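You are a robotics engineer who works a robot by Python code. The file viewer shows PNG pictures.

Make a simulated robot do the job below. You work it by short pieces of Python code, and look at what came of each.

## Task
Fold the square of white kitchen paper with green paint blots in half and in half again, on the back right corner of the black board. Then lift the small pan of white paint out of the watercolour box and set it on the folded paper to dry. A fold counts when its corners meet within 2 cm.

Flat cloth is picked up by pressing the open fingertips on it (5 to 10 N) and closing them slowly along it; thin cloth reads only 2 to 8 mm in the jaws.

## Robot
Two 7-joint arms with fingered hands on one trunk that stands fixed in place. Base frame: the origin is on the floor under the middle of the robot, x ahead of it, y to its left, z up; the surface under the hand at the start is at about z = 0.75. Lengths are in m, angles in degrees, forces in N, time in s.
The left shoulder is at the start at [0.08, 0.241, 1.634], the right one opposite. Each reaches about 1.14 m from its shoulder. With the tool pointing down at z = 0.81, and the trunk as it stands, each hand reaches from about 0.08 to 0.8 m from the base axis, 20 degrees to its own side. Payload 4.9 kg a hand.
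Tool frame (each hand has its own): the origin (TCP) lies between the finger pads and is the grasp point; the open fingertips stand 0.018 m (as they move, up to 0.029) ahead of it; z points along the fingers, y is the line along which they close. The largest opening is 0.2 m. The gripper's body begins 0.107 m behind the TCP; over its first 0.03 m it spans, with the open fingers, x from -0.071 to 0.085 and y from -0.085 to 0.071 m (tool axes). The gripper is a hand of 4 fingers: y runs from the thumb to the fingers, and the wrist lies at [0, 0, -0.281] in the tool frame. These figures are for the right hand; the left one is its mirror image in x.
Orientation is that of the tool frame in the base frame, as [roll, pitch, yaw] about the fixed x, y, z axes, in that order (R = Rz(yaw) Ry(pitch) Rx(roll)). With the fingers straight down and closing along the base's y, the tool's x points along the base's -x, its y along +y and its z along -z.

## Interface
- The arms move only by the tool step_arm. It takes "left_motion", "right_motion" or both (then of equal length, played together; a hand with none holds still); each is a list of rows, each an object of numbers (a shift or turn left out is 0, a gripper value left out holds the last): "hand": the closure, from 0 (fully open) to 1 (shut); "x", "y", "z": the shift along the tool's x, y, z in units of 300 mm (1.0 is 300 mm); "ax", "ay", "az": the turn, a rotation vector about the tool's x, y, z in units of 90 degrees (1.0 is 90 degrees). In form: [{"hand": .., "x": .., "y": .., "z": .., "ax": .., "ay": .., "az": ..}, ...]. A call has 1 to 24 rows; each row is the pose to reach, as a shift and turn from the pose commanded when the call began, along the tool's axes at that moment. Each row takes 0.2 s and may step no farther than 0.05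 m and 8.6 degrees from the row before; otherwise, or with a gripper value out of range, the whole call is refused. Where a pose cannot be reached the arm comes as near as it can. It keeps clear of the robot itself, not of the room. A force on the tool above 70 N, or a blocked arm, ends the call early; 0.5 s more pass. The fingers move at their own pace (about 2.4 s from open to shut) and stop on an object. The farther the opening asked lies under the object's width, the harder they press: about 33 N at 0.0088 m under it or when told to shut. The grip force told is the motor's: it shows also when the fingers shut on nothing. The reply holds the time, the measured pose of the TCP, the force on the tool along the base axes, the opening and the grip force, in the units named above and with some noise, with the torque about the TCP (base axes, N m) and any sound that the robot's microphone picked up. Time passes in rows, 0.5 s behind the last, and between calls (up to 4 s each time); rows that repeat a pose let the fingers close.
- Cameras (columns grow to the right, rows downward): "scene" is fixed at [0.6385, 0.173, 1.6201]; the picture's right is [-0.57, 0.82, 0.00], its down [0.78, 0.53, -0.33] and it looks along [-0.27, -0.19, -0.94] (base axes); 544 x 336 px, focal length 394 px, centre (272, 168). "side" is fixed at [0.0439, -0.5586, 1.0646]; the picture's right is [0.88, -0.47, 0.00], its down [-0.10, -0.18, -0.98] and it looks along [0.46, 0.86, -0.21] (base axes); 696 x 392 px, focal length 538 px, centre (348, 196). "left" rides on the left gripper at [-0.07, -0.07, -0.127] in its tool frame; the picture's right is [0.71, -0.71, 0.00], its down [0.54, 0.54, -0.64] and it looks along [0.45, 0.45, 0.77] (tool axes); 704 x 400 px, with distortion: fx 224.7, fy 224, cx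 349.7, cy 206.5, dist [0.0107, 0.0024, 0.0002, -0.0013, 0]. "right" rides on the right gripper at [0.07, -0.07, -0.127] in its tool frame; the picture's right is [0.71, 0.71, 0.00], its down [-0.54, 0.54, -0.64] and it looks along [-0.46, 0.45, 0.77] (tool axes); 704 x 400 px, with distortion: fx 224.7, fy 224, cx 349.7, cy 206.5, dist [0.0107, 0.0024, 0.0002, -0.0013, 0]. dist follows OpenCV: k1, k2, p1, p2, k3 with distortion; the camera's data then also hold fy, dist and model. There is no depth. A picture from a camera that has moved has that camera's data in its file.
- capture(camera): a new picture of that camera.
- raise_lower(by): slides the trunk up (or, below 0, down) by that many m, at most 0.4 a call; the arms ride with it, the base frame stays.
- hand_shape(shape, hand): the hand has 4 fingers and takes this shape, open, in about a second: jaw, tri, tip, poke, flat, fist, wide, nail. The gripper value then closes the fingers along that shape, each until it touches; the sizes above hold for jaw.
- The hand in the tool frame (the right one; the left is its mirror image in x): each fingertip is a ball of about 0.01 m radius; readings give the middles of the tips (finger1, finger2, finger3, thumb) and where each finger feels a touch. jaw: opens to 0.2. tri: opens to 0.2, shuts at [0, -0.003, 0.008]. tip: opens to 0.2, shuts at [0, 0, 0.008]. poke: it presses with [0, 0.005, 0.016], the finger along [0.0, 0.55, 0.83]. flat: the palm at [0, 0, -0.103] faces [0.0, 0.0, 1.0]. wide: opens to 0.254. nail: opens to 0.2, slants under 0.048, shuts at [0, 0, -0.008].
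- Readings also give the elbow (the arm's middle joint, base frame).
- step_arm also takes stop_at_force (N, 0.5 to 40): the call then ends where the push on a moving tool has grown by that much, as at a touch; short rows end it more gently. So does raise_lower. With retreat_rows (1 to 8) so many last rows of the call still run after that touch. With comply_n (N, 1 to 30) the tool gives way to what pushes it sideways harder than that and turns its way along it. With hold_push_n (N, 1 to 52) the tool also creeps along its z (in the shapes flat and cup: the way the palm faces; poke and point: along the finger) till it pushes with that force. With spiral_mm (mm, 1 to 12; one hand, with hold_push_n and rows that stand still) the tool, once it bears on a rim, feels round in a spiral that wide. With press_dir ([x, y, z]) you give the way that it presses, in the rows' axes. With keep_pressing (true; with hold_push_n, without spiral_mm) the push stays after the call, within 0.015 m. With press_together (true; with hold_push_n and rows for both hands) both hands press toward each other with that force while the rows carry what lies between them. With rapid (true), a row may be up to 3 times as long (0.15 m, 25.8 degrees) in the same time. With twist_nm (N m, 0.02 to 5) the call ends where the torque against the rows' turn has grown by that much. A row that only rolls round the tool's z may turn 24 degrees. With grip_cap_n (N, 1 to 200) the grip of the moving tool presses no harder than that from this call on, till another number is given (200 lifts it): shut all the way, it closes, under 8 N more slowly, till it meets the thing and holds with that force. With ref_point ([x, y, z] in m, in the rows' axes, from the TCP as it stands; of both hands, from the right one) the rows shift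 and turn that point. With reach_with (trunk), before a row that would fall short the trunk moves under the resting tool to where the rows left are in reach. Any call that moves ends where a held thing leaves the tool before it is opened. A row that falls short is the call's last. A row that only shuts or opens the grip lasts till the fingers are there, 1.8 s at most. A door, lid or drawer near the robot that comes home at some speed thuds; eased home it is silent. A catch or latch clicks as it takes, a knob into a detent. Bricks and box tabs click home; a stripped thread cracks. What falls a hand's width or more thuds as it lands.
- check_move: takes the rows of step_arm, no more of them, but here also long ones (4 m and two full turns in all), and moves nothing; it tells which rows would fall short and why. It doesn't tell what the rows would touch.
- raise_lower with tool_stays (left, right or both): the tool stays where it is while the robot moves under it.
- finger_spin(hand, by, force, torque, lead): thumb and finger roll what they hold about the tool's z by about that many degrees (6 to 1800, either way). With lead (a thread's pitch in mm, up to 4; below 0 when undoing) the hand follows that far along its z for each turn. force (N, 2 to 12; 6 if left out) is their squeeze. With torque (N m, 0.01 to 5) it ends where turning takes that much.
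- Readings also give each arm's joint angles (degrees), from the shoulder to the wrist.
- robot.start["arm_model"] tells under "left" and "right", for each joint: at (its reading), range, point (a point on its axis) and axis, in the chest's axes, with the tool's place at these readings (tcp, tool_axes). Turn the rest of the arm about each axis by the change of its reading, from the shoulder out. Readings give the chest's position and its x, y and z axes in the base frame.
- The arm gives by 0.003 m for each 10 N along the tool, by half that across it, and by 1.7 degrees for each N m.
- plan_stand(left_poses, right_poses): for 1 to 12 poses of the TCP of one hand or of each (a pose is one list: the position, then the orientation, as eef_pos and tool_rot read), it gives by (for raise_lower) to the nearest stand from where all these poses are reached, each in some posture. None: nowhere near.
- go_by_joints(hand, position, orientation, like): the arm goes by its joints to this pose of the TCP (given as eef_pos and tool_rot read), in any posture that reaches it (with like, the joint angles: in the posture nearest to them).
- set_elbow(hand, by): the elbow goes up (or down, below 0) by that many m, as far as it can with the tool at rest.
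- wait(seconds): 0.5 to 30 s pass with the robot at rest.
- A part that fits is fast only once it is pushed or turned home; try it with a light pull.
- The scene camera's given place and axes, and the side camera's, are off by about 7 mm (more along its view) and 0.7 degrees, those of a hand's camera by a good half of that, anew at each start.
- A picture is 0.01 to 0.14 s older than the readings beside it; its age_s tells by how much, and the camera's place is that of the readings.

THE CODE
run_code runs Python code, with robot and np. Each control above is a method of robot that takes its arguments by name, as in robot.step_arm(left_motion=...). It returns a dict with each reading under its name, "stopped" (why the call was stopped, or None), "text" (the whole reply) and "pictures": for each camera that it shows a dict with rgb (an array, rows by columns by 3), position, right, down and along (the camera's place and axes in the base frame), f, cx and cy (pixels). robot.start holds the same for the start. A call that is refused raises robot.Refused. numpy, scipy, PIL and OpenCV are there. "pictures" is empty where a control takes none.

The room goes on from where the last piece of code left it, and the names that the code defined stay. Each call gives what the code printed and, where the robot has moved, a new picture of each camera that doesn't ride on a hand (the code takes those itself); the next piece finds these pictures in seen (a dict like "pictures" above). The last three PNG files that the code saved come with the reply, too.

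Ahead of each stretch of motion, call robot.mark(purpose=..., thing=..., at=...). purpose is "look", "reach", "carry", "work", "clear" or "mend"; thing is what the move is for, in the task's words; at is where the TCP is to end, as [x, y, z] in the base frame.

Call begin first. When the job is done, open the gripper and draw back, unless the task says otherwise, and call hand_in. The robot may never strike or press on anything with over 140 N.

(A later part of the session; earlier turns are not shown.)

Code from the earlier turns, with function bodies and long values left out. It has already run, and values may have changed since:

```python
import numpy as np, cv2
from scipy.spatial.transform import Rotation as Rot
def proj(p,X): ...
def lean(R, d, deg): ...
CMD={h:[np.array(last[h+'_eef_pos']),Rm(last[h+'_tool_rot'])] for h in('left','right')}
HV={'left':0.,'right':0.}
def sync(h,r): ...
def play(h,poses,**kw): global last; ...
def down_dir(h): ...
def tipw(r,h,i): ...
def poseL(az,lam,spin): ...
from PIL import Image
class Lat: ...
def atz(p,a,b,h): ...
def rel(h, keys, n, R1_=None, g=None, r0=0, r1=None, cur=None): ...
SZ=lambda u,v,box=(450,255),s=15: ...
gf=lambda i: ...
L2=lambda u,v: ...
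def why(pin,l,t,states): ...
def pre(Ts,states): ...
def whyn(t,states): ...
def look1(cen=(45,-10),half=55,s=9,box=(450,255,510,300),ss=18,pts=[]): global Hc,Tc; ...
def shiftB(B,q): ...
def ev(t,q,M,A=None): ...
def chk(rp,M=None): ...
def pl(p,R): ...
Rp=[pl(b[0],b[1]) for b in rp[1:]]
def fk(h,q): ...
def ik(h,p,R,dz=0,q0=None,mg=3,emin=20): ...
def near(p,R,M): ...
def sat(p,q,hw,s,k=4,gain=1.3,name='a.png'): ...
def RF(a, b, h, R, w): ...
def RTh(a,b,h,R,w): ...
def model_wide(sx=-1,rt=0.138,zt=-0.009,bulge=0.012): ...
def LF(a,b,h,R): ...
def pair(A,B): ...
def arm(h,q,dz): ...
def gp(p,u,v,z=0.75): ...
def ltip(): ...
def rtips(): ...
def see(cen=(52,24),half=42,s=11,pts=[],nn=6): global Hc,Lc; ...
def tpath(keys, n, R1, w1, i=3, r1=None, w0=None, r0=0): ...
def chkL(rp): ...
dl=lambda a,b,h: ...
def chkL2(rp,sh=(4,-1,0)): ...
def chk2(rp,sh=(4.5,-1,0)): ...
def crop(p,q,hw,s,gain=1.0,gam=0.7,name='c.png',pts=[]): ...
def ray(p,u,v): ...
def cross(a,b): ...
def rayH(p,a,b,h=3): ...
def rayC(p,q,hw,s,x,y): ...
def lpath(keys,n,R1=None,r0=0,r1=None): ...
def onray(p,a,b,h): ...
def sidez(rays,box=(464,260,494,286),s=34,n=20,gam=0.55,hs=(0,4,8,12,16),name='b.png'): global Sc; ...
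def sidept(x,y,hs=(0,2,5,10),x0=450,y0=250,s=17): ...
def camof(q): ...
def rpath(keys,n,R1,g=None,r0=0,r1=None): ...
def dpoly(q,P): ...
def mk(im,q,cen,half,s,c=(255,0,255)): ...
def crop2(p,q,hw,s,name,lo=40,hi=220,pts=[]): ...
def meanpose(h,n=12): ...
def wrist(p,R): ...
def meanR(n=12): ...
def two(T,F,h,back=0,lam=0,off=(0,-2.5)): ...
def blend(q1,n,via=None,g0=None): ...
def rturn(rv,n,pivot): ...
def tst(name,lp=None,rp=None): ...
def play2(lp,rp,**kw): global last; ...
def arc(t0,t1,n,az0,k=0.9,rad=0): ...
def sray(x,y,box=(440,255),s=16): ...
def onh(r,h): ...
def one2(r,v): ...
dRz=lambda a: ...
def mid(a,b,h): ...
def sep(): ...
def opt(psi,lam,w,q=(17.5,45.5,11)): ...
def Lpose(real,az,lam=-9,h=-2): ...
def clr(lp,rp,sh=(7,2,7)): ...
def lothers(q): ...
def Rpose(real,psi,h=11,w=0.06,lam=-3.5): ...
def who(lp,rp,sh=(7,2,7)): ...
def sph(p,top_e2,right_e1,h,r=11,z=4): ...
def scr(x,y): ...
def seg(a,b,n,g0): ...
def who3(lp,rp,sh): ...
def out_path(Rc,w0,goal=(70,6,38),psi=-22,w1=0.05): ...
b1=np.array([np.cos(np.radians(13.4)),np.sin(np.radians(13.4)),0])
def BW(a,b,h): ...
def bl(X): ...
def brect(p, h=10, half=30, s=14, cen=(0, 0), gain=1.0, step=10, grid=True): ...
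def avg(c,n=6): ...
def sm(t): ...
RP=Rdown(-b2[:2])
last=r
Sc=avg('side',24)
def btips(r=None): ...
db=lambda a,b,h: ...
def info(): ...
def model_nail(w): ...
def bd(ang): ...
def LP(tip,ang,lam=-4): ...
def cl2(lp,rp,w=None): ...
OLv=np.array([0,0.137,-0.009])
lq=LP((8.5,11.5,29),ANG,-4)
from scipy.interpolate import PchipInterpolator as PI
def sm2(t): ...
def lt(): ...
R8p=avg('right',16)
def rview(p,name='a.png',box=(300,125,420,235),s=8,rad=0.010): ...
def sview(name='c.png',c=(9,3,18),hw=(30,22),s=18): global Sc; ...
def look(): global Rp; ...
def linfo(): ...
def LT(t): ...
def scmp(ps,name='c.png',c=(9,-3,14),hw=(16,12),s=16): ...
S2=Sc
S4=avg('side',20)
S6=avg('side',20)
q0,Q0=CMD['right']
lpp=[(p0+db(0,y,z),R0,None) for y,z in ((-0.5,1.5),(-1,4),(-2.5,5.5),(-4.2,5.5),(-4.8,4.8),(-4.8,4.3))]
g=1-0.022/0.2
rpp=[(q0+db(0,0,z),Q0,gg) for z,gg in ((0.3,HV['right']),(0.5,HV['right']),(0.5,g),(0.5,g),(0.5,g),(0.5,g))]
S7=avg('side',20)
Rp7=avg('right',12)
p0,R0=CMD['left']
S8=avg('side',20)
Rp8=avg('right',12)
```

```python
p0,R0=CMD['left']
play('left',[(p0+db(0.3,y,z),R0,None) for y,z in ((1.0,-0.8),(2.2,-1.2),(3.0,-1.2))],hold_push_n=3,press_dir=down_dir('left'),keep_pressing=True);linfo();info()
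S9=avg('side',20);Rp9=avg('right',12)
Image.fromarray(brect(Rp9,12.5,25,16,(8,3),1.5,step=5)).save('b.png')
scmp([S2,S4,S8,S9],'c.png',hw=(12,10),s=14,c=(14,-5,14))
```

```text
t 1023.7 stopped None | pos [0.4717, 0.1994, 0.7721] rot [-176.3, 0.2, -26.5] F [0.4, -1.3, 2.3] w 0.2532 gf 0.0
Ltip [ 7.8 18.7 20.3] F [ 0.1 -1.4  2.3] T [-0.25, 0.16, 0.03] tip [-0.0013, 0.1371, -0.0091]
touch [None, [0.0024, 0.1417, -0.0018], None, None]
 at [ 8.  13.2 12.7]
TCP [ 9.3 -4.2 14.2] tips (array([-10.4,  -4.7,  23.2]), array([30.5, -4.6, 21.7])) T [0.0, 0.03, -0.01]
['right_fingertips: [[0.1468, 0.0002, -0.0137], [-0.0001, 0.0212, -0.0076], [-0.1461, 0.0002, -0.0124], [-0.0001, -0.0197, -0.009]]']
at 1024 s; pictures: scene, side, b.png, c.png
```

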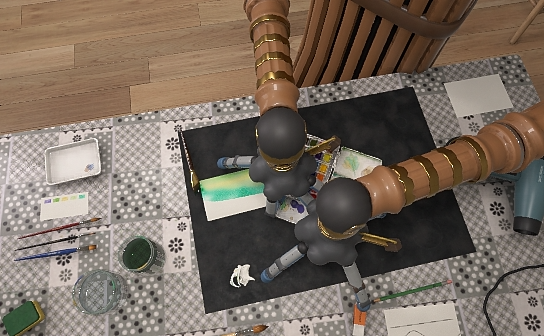

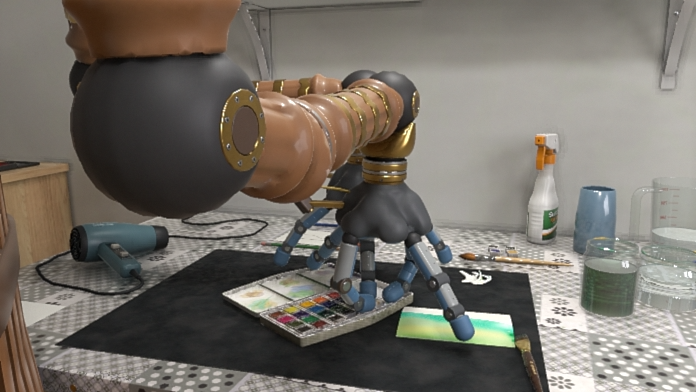

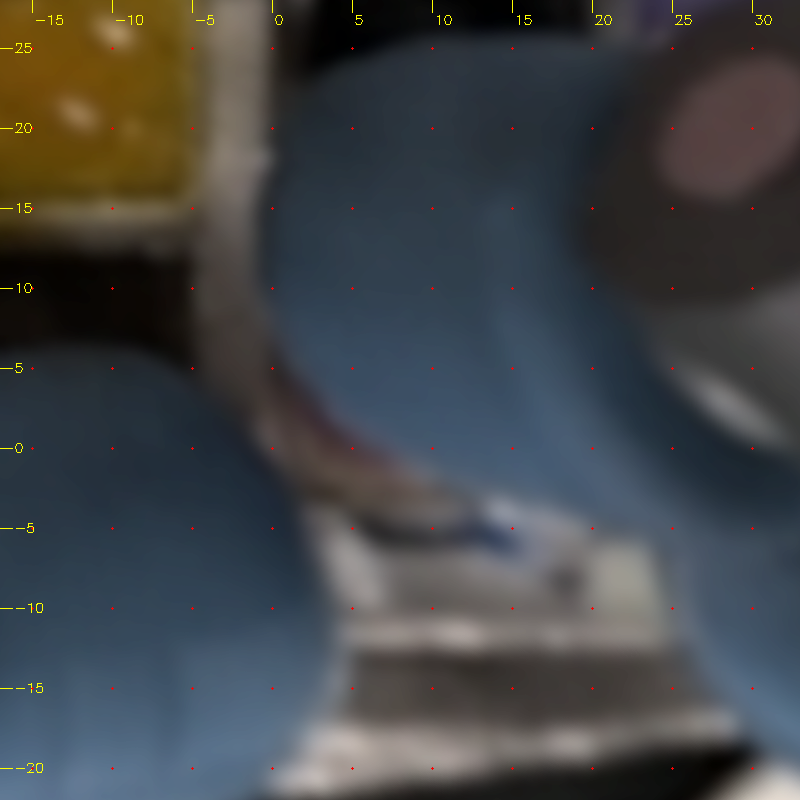

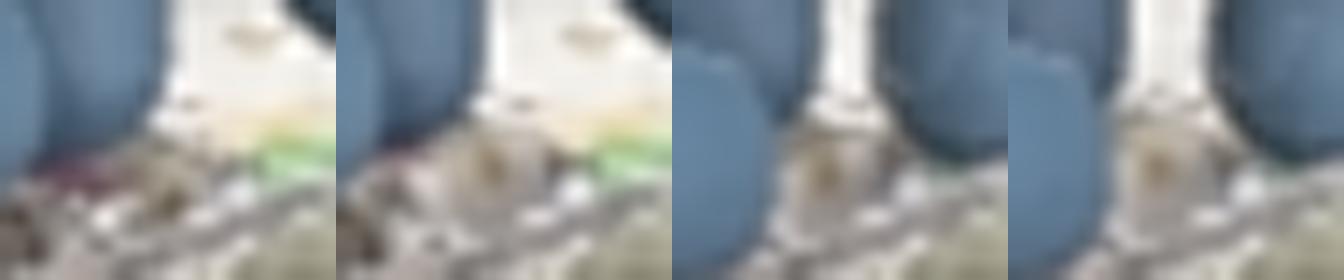

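```python
q0,Q0=CMD['right'];g=1-0.010/0.2
rpp=[(q0+db(-0.3,2.5,0.1),Q0,gg) for gg in (HV['right'],g,g)]
robot.mark(purpose='reach',thing='small pan of white paint',at=[float(x) for x in rpp[-1][0]])
play('right',rpp,grip_cap_n=4);info();linfo()
look();scmp([S2,S9,Sc],'c.png',hw=(12,10),s=14,c=(14,-5,14))
```

```text
t 1025.5 stopped None | pos [0.4144, 0.058, 0.7672] rot [-179.9, -2.9, 103.4] F [-0.4, 0.4, 0.1] w 0.0108 gf 0.0
TCP [ 8.4 -1.  15.2] tips (array([-6.2, -1.5, 23. ]), array([22.6, -1.3, 22.9])) T [0.0, 0.0, 0.02]
['right_fingertips: [[0.1459, 0.0, -0.0129], [0.0001, 0.0142, -0.0077], [-0.1457, 0.0002, -0.0125], [-0.0001, -0.0146, -0.0078]]']
Ltip [ 9.5 16.1 18.5] F [0.1 0.7 1.2] T [-0.14, 0.09, -0.02] tip [0.0003, 0.1383, -0.0091]
touch [None, [0.0037, 0.1469, -0.0044], None, None]
 at [ 6.8  7.6 13.2]
at 1026 s; pictures: scene, side, a.png, b.png, c.png
```

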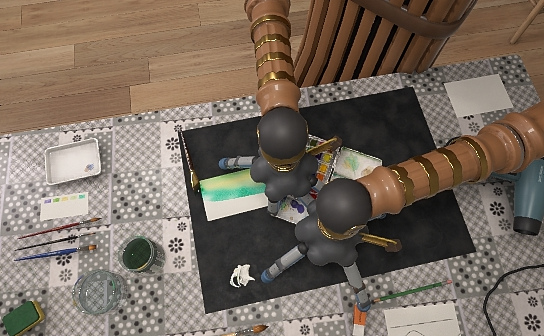

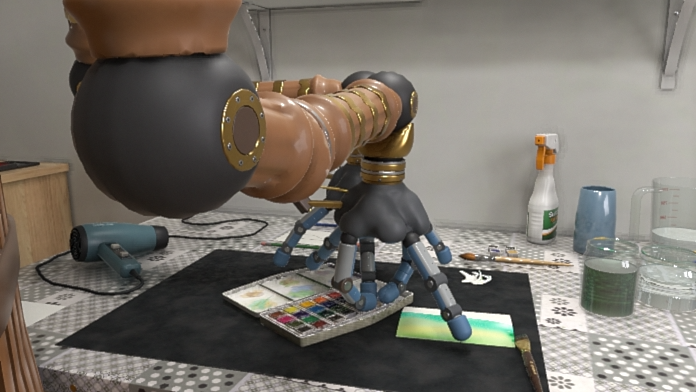

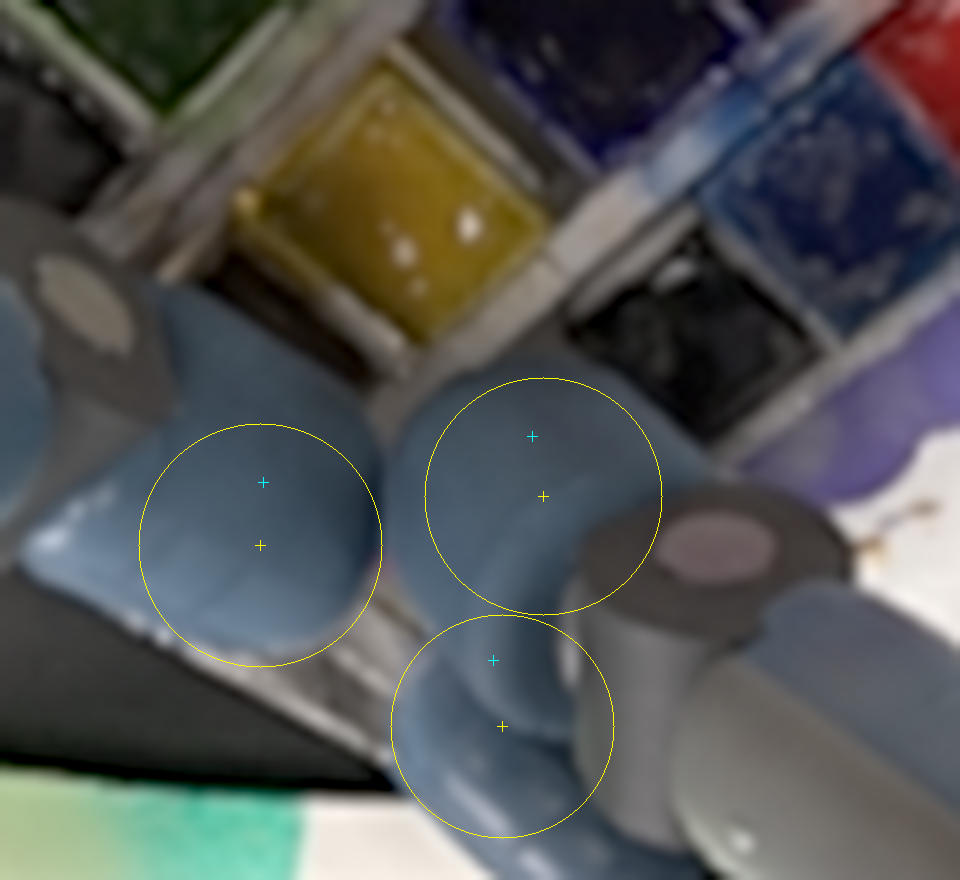

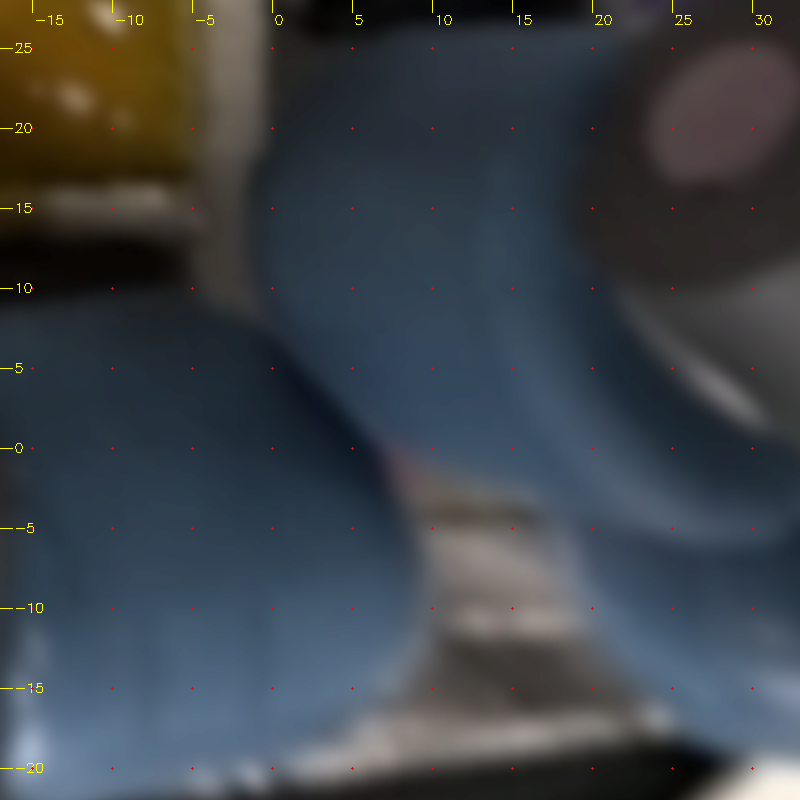

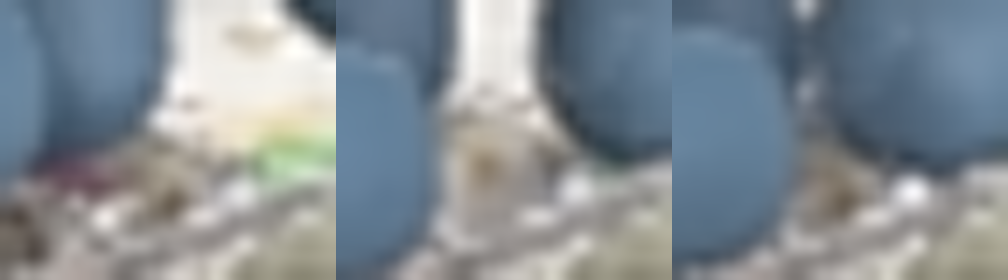

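```python
Image.fromarray(np.hstack([brect(p,12.5,55,6,(5,38),1.6,step=10) for p in (R8p,Rp)])).save('a.png')
Image.fromarray(brect(Rp,12.5,35,13,(8,55),1.6,step=5)).save('b.png')
```

```text
at 1026 s; pictures: a.png, b.png
```

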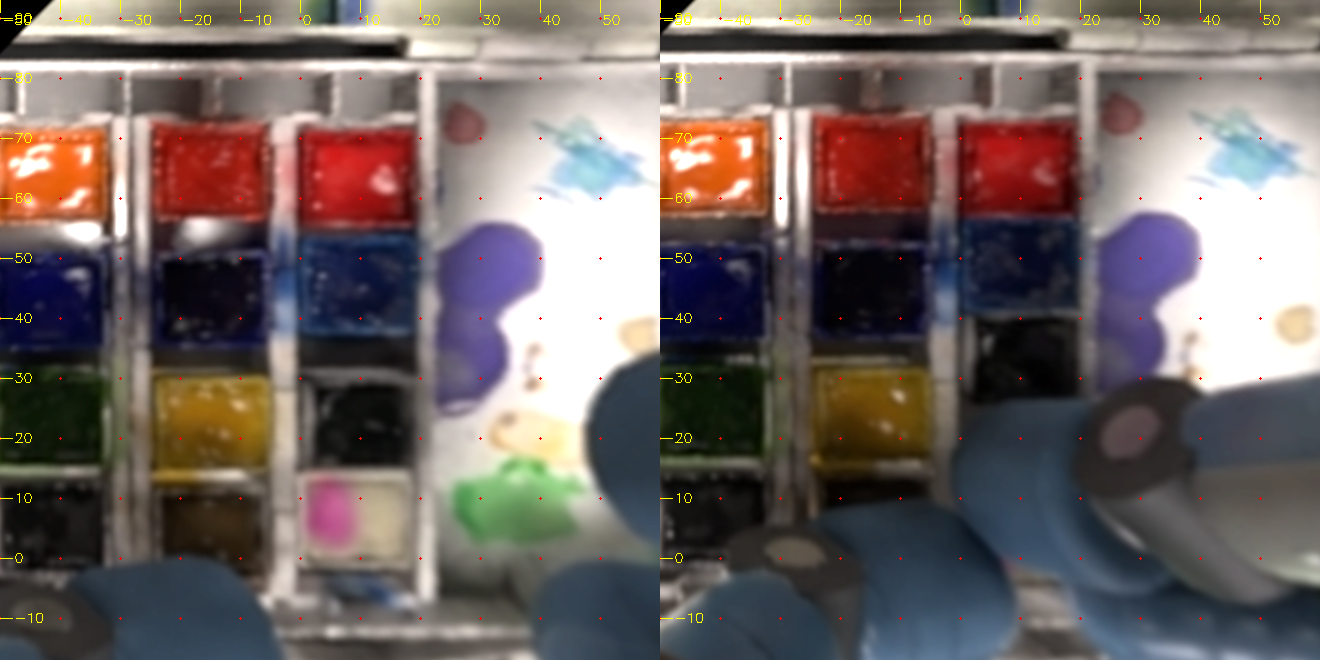

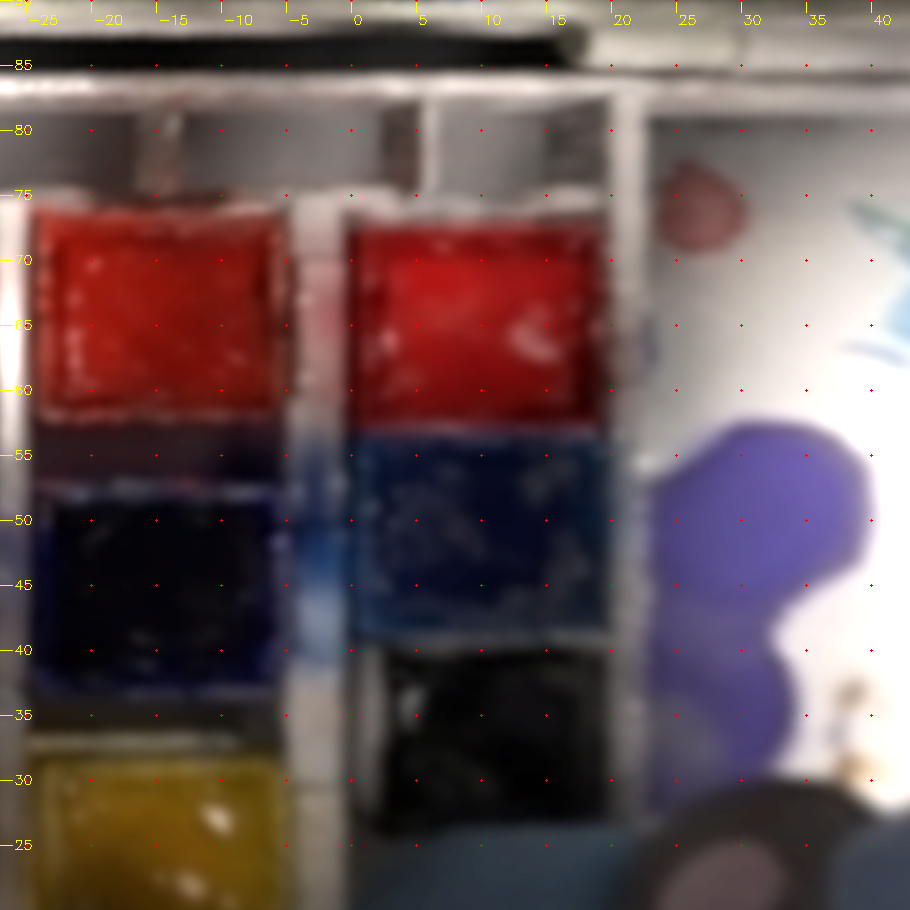

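```python
p0,R0=CMD['left'];q0,Q0=CMD['right'];t0=bl(p0+R0@OLv);print(t0)
Rl=lq[1]
keys=[(t0[0],t0[1]+0.3,t0[2]+2),(t0[0],t0[1],t0[2]+6),(t0[0],t0[1]-1,t0[2]+10),(9,13,29.5),(9.3,9,29),(9.5,6,27.5),(9.5,5.5,26)]
lpp=[(BW(*k)-R0@OLv,R0,None) for k in keys]
g=1-0.044/0.2
rpp=[(q0+db(0.5*t,-2*t,z),Q0,gg) for z,t,gg in ((2,0,0.9),(5,0.2,0.85),(8,0.5,g),(10.5,0.8,g),(12,1,g),(12,1,g),(12,1,g))]
robot.mark(purpose='mend',thing='small pan of white paint',at=[float(x) for x in lpp[-1][0]])
play2(lpp,rpp);info();linfo()
look()
```

```text
[ 8.8447 17.969  20.2403]
t 1027.5 stopped None | pos [0.4763, 0.1884, 0.7754] rot [-175.8, 0.0, -26.5] F [1.2, -0.3, 0.1] w 0.2531 gf 0.1
t 1027.5 stopped None | pos [0.4159, 0.0571, 0.7784] rot [-179.9, -2.9, 103.4] F [1.1, 0.0, -0.3] w 0.0461 gf 0.1
TCP [ 9.7 -2.2 26.4] tips (array([-22.6,  -2.7,  34.6]), array([41.1, -2.6, 34.3])) T [-0.03, -0.01, -0.02]
['right_fingertips: [[0.1459, 0.0, -0.0129], [0.0, 0.0314, -0.008], [-0.1453, 0.0001, -0.013], [-0.0001, -0.0323, -0.0082]]']
Ltip [10.2  5.  22.3] F [ 1.1 -0.6  0.1] T [0.02, 0.01, -0.02] tip [0.0003, 0.1383, -0.0091]
touch None
at 1027 s; pictures: scene, side, a.png, c.png, b.png
```

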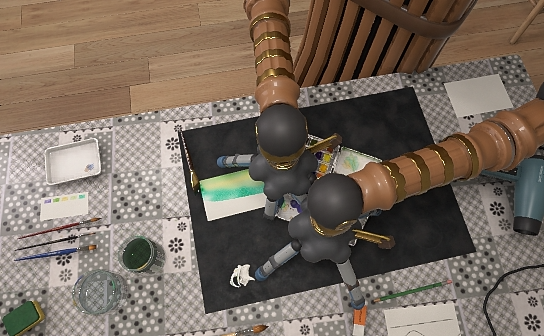

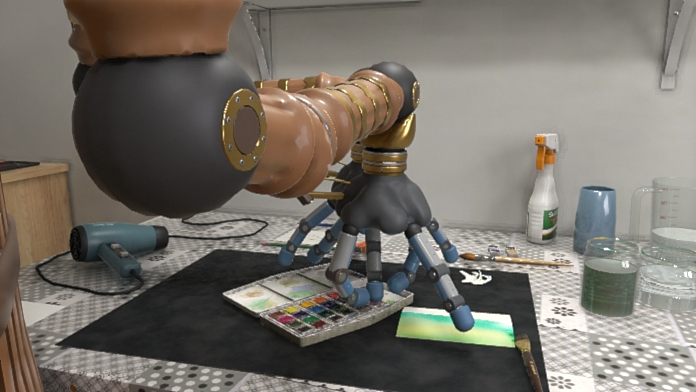

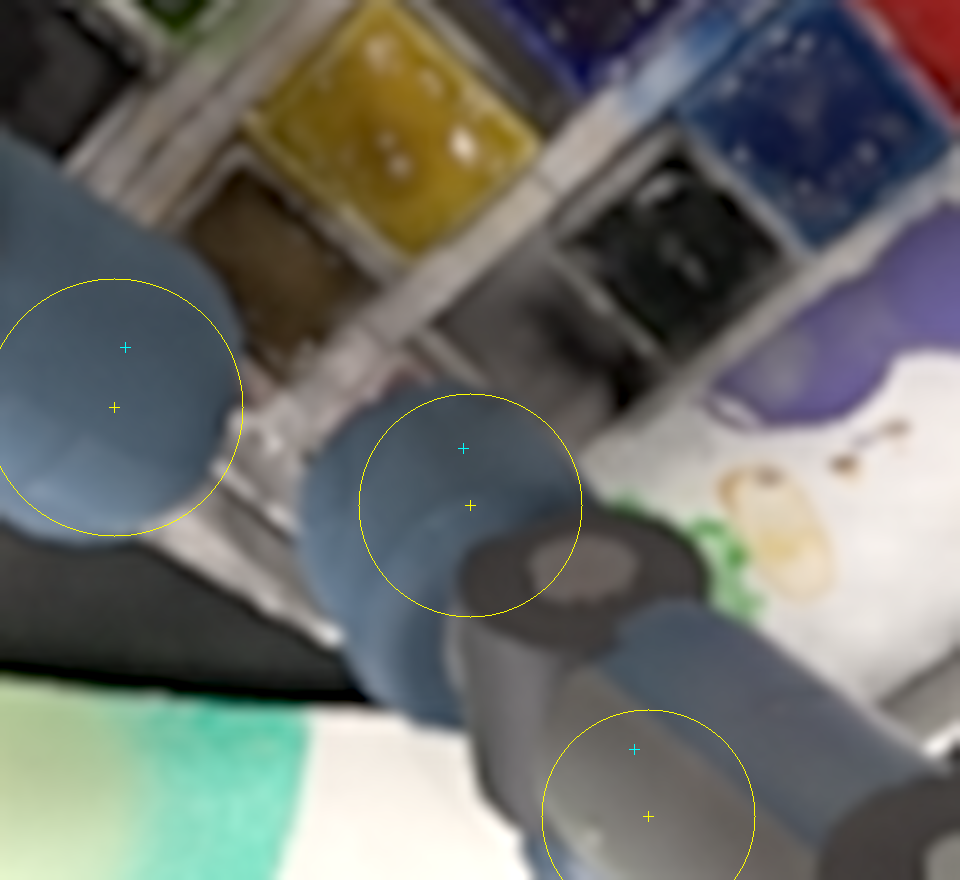

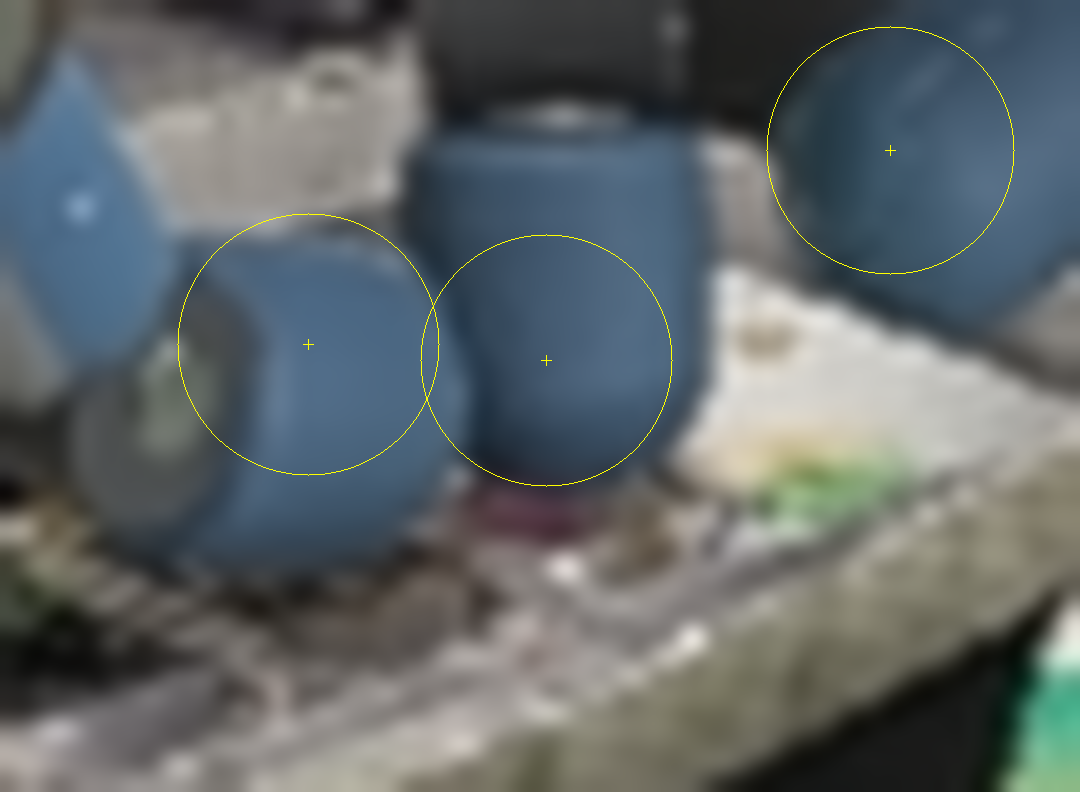

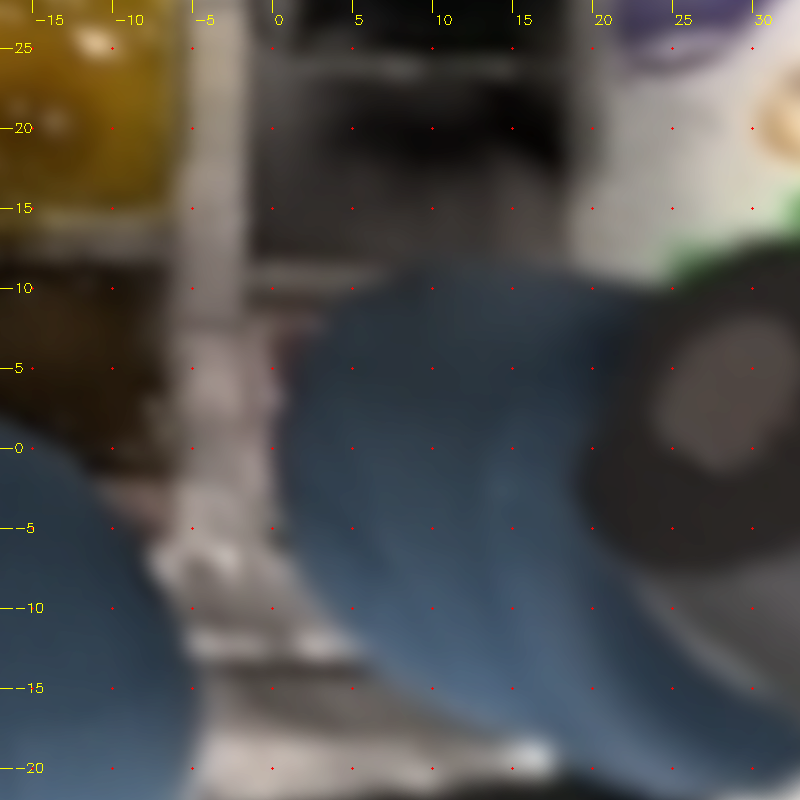

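```python
sync('left',last);p0,R0=CMD['left']
robot.mark(purpose='work',thing='small pan of white paint',at=[float(x) for x in p0+db(0,10.5,-2)])
play('left',[(p0+db(-0.3,-0.5,-z),R0,None) for z in (0.8,1.6,2.4,3.2,4)],stop_at_force=1.3);linfo()
p0,R0=CMD['left']
play('left',[(p0+db(0,y,-0.5),R0,None) for y in (0,1,3,5.2,7.4,9.2,10.2,10.2)],hold_push_n=2.5,press_dir=down_dir('left'),keep_pressing=True);linfo()
look()
```

```text
t 1028.8 stopped stopped in row 4 (left hand): the force on the tool changed by as much as was asked; the commanded pose now lies on the row's line, as far along as the tool got | pos [0.476, 0.1885, 0.7742] rot [-176.1, 0.1, -26.5] F [-0.3, 0.5, 1.7] w 0.2534 gf 0.2
Ltip [ 9.9  5.2 21.9] F [-0.2  0.6  1.7] T [-0.1, 0.03, 0.02] tip [0.0003, 0.1383, -0.0091]
touch [None, [0.0005, 0.1399, 0.0005], None, None]
 at [ 9.4  4.3 12.2]
t 1030.7 stopped None | pos [0.4738, 0.1969, 0.7727] rot [-176.2, 0.1, -26.5] F [0.3, -1.7, 2.6] w 0.2533 gf 0.0
Ltip [ 9.7 13.9 20.6] F [-0.1 -1.7  2.6] T [-0.36, 0.16, 0.04] tip [0.0003, 0.1383, -0.0091]
touch [None, [-0.0001, 0.1377, -0.0008], None, None]
 at [10.1 15.  12.4]
at 1031 s; pictures: scene, side, a.png, c.png, b.png
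```

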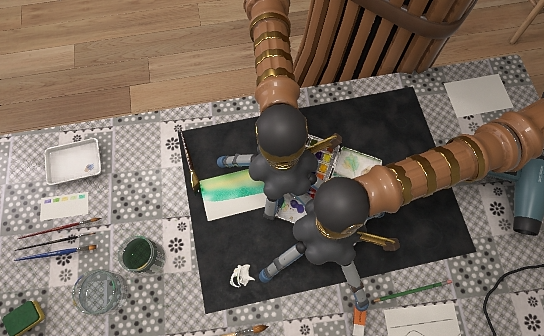

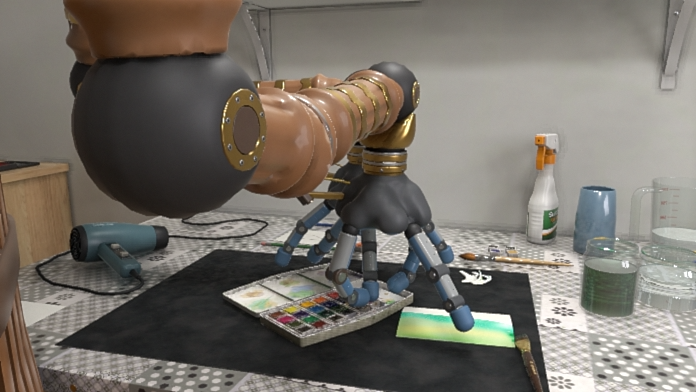

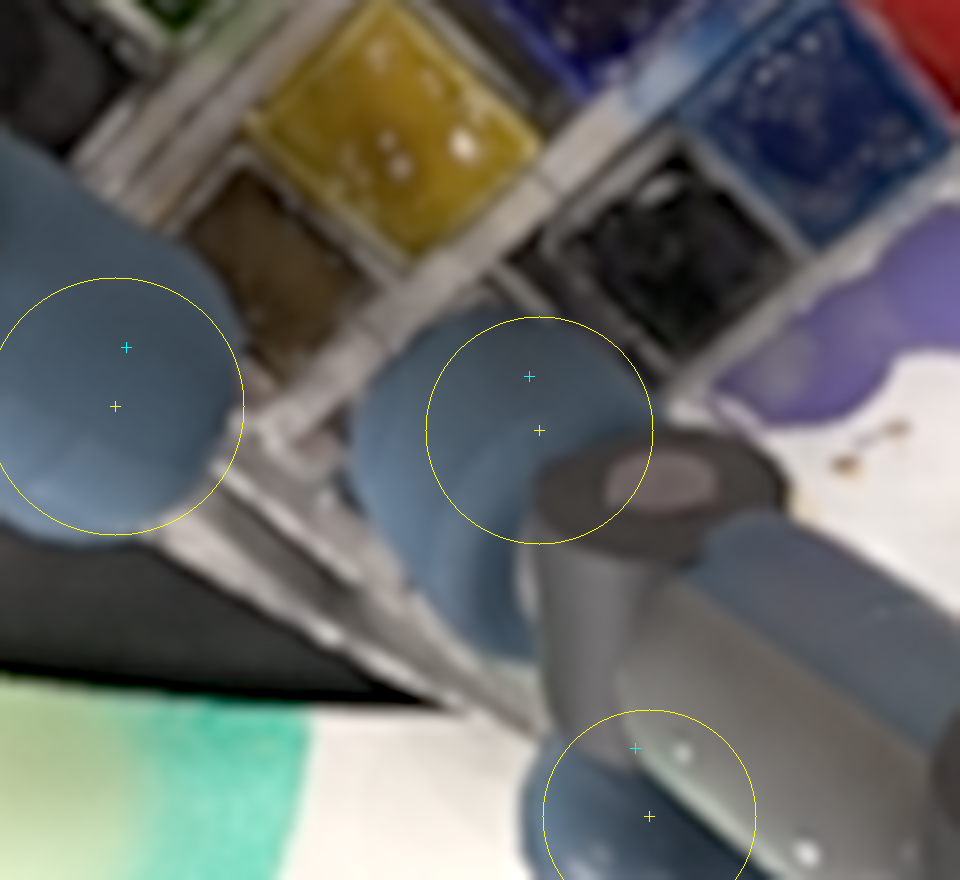

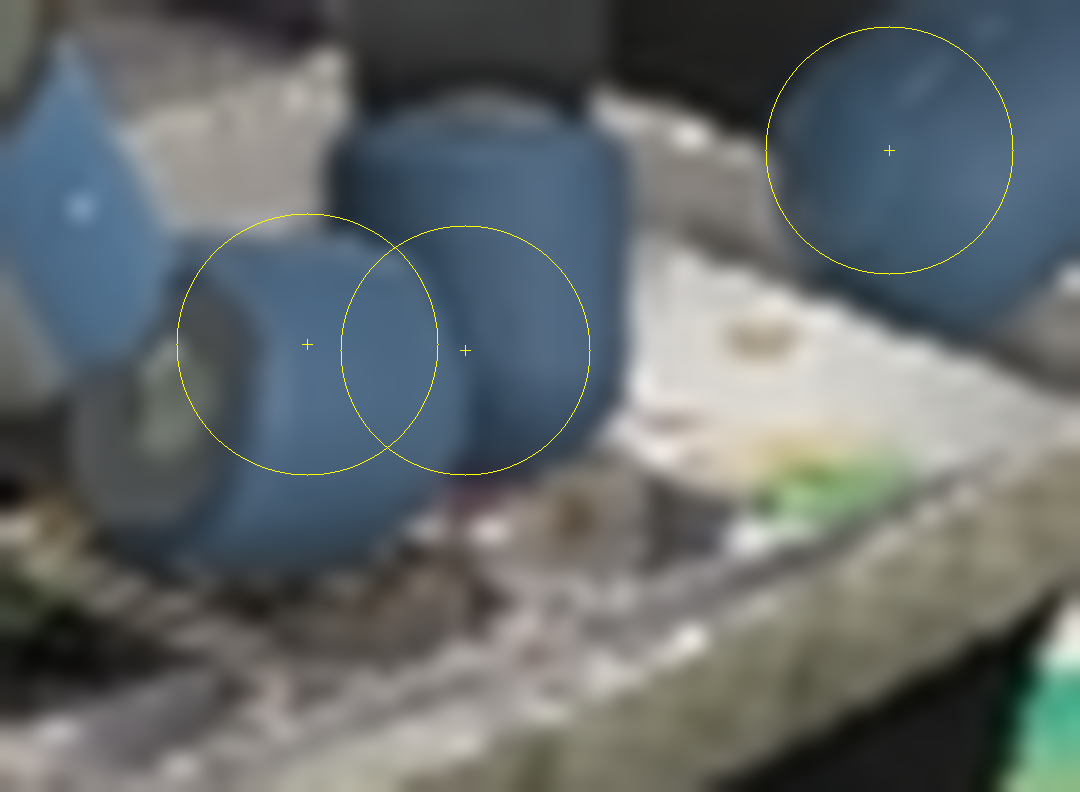

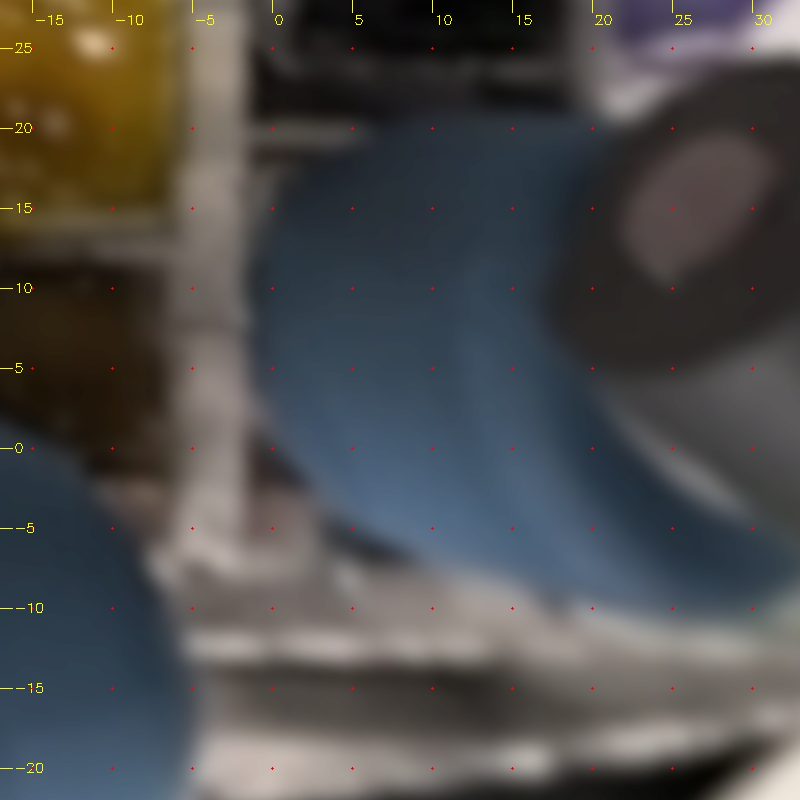

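```python
p0,R0=CMD['left']
lpp=[(p0+db(0,y,z),R0,None) for y,z in ((0.6,0),(0.9,0.6),(1.0,2.5),(1.0,5),(1.5,9))]
play('left',lpp);linfo()
sync('left',last);sync('right',last)
pl0,Rl0=CMD['left'];pr0,Rr0=CMD['right']
RB=lean(RP,b1[:2],2.2)
pl1=np.array([0.44,0.43,0.92]);Rl1=poseL(102.7,0,0)
n=17
fl=PI([0,3,6,10,14,17],np.array([pl0,pl0+db(9,11,15),pl0+db(32,40,45),pl0+db(55,130,100),pl1,pl1]))
rvl=Rot.from_matrix(Rl1@Rl0.T).as_rotvec();rvr=Rot.from_matrix(RB@Rr0.T).as_rotvec()
pr1=BW(9,10,25);gR=1-0.026/0.2
lp=[];rp=[]
for j in range(1,n+1):
    lp.append((fl(j),Rot.from_rotvec(rvl*sm2((j-3)/10)).as_matrix()@Rl0,None))
    t=sm2((j-4)/13);rp.append((pr0+(pr1-pr0)*t+db(0,0,4*np.sin(np.pi*t)),Rot.from_rotvec(rvr*t).as_matrix()@Rr0,HV['right']+(gR-HV['right'])*t))
print([cl2(a,b)[0] for a,b in zip(lp,rp)])
tst('out',lp,rp)
Rp=avg('right',16);Image.fromarray(brect(Rp,12.5,25,16,(8,8),1.5,step=5)).save('b.png')
```

```text
t 1032.2 stopped None | pos [0.4732, 0.1984, 0.7823] rot [-175.9, 0.1, -26.6] F [0.3, 0.7, -0.2] w 0.2534 gf 0.0
Ltip [ 9.3 15.6 29.5] F [ 0.5  0.6 -0.2] T [0.05, 0.04, -0.03] tip [0.0003, 0.1383, -0.0091]
touch None
[np.float64(12.3), np.float64(12.9), np.float64(12.3), np.float64(14.0), np.float64(10.3), np.float64(3.3), np.float64(-10.0), np.float64(-9.1), np.float64(24.4), np.float64(48.6), np.float64(53.0), np.float64(72.6), np.float64(101.4), np.float64(119.8), np.float64(127.4), np.float64(135.7), np.float64(143.8)]
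out | ['every row is in reach']
at 1032 s; pictures: scene, side, b.png
```

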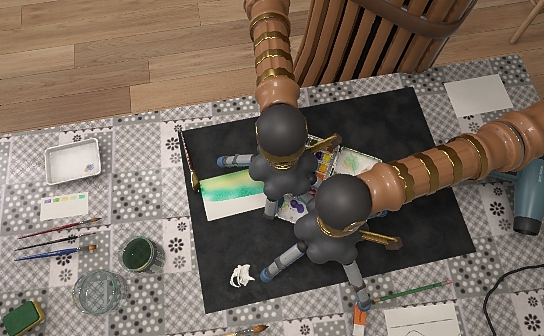

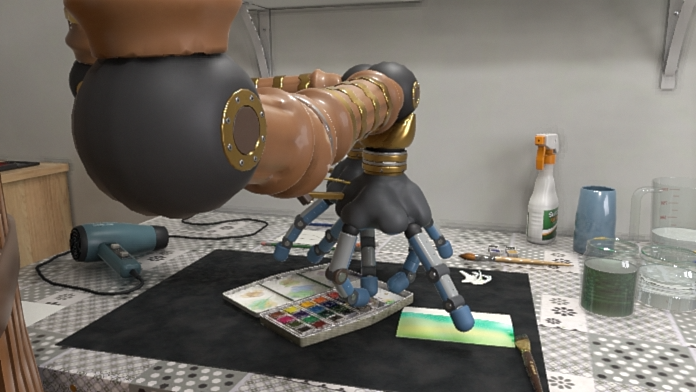

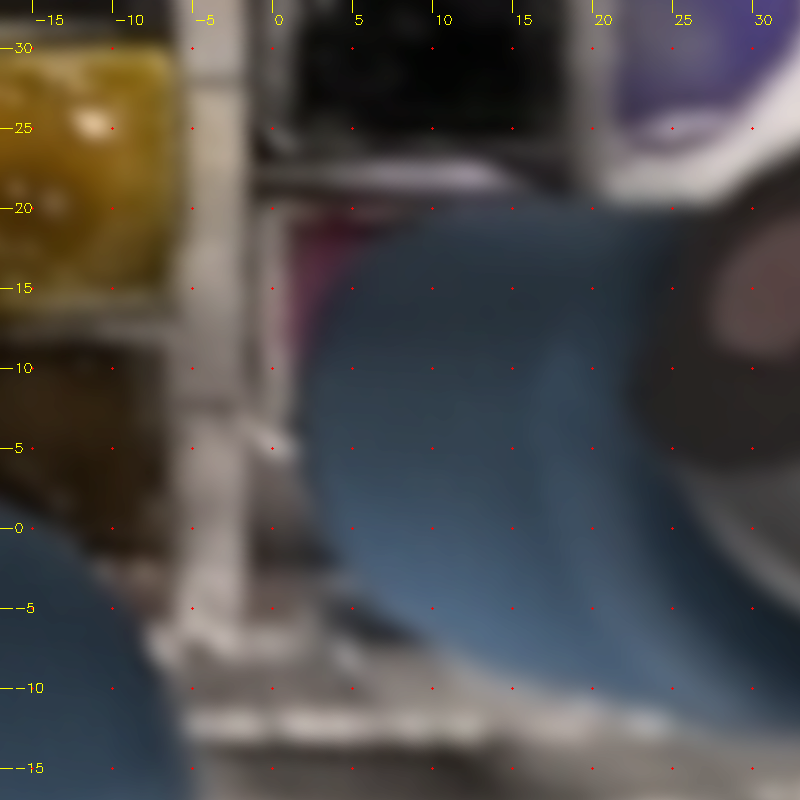

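```python
n=20
fl=PI([0,3,6,9,13,17,20],np.array([pl0,pl0+db(12,14,16),pl0+db(42,48,45),pl0+db(72,115,85),0.5*(pl0+db(72,115,85))+0.5*pl1+np.array([0.01,0.02,0.015]),pl1,pl1]))
pr1=BW(9,11.5,25)
lp=[];rp=[]
for j in range(1,n+1):
    lp.append((fl(j),Rot.from_rotvec(rvl*sm2((j-3)/10)).as_matrix()@Rl0,None))
    t=sm2((j-7)/13);rp.append((pr0+(pr1-pr0)*t+db(0,0,4*np.sin(np.pi*t)),Rot.from_rotvec(rvr*t).as_matrix()@Rr0,HV['right']+(gR-HV['right'])*t))
c=[float(cl2(a,b)[0]) for a,b in zip(lp,rp)];print(c)
tst('out',lp,rp)
if min(c)>9:
    robot.mark(purpose='reach',thing='small pan of white paint',at=[float(x) for x in BW(9,11.5,12)])
    play2(lp,rp);info()
    def rview(p,name='a.png',box=(285,150,420,270),s=8,rad=0.010):
        im=cv2.resize(p['f32'][box[1]:box[3],box[0]:box[2]],None,fx=s,fy=s,interpolation=cv2.INTER_LANCZOS4)
        im=im+0.6*(im-cv2.GaussianBlur(im,(0,0),1.2*s))
        im=(np.clip(im/255*1.2,0,1)**0.75*255).astype(np.uint8).copy()
        for h,i in (('right',1),('right',3)):
            X=tipw(last,h,i);u,v=proj(p,X);d=(X-p['position'])@p['along']
            c=(int((u-box[0])*s),int((v-box[1])*s));cv2.drawMarker(im,c,(255,255,0),cv2.MARKER_CROSS,10,1);cv2.circle(im,c,int(rad/d*p['f']*s),(255,255,0),1)
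        Image.fromarray(im).save(name)
    def look():
        global Rp
        Rp=avg('right',16);rview(Rp);sview(c=(9,10,18))
        Image.fromarray(brect(Rp,12.5,25,16,(8,8),1.4,step=5)).save('b.png')
    look()
```

```text
[12.4, 13.3, 13.6, 15.4, 20.8, 25.0, 31.9, 35.5, 45.1, 57.2, 76.5, 97.1, 91.6, 90.0, 96.2, 108.2, 118.6, 126.1, 134.4, 142.4]
out | ['every row is in reach']
t 1036.7 stopped None | pos [0.4404, 0.4309, 0.9189] rot [-179.9, -0.2, -26.8] F [-0.3, 0.0, 0.4] w 0.2534 gf 0.0
t 1036.7 stopped None | pos [0.4116, 0.0703, 0.7773] rot [-180.0, 2.2, 13.6] F [-0.5, -0.6, 0.5] w 0.0261 gf 0.0
TCP [ 8.5 11.6 25.3] tips (array([ 8.9, 35.1, 33.5]), array([  9.1, -10.2,  33.1])) T [-0.01, -0.04, -0.02]
['right_fingertips: [[0.1447, 0.0007, -0.0129], [0.0002, 0.0218, -0.0078], [-0.1453, 0.0001, -0.013], [0.0001, -0.0235, -0.0082]]']
at 1037 s; pictures: scene, side, a.png, c.png, b.png
```

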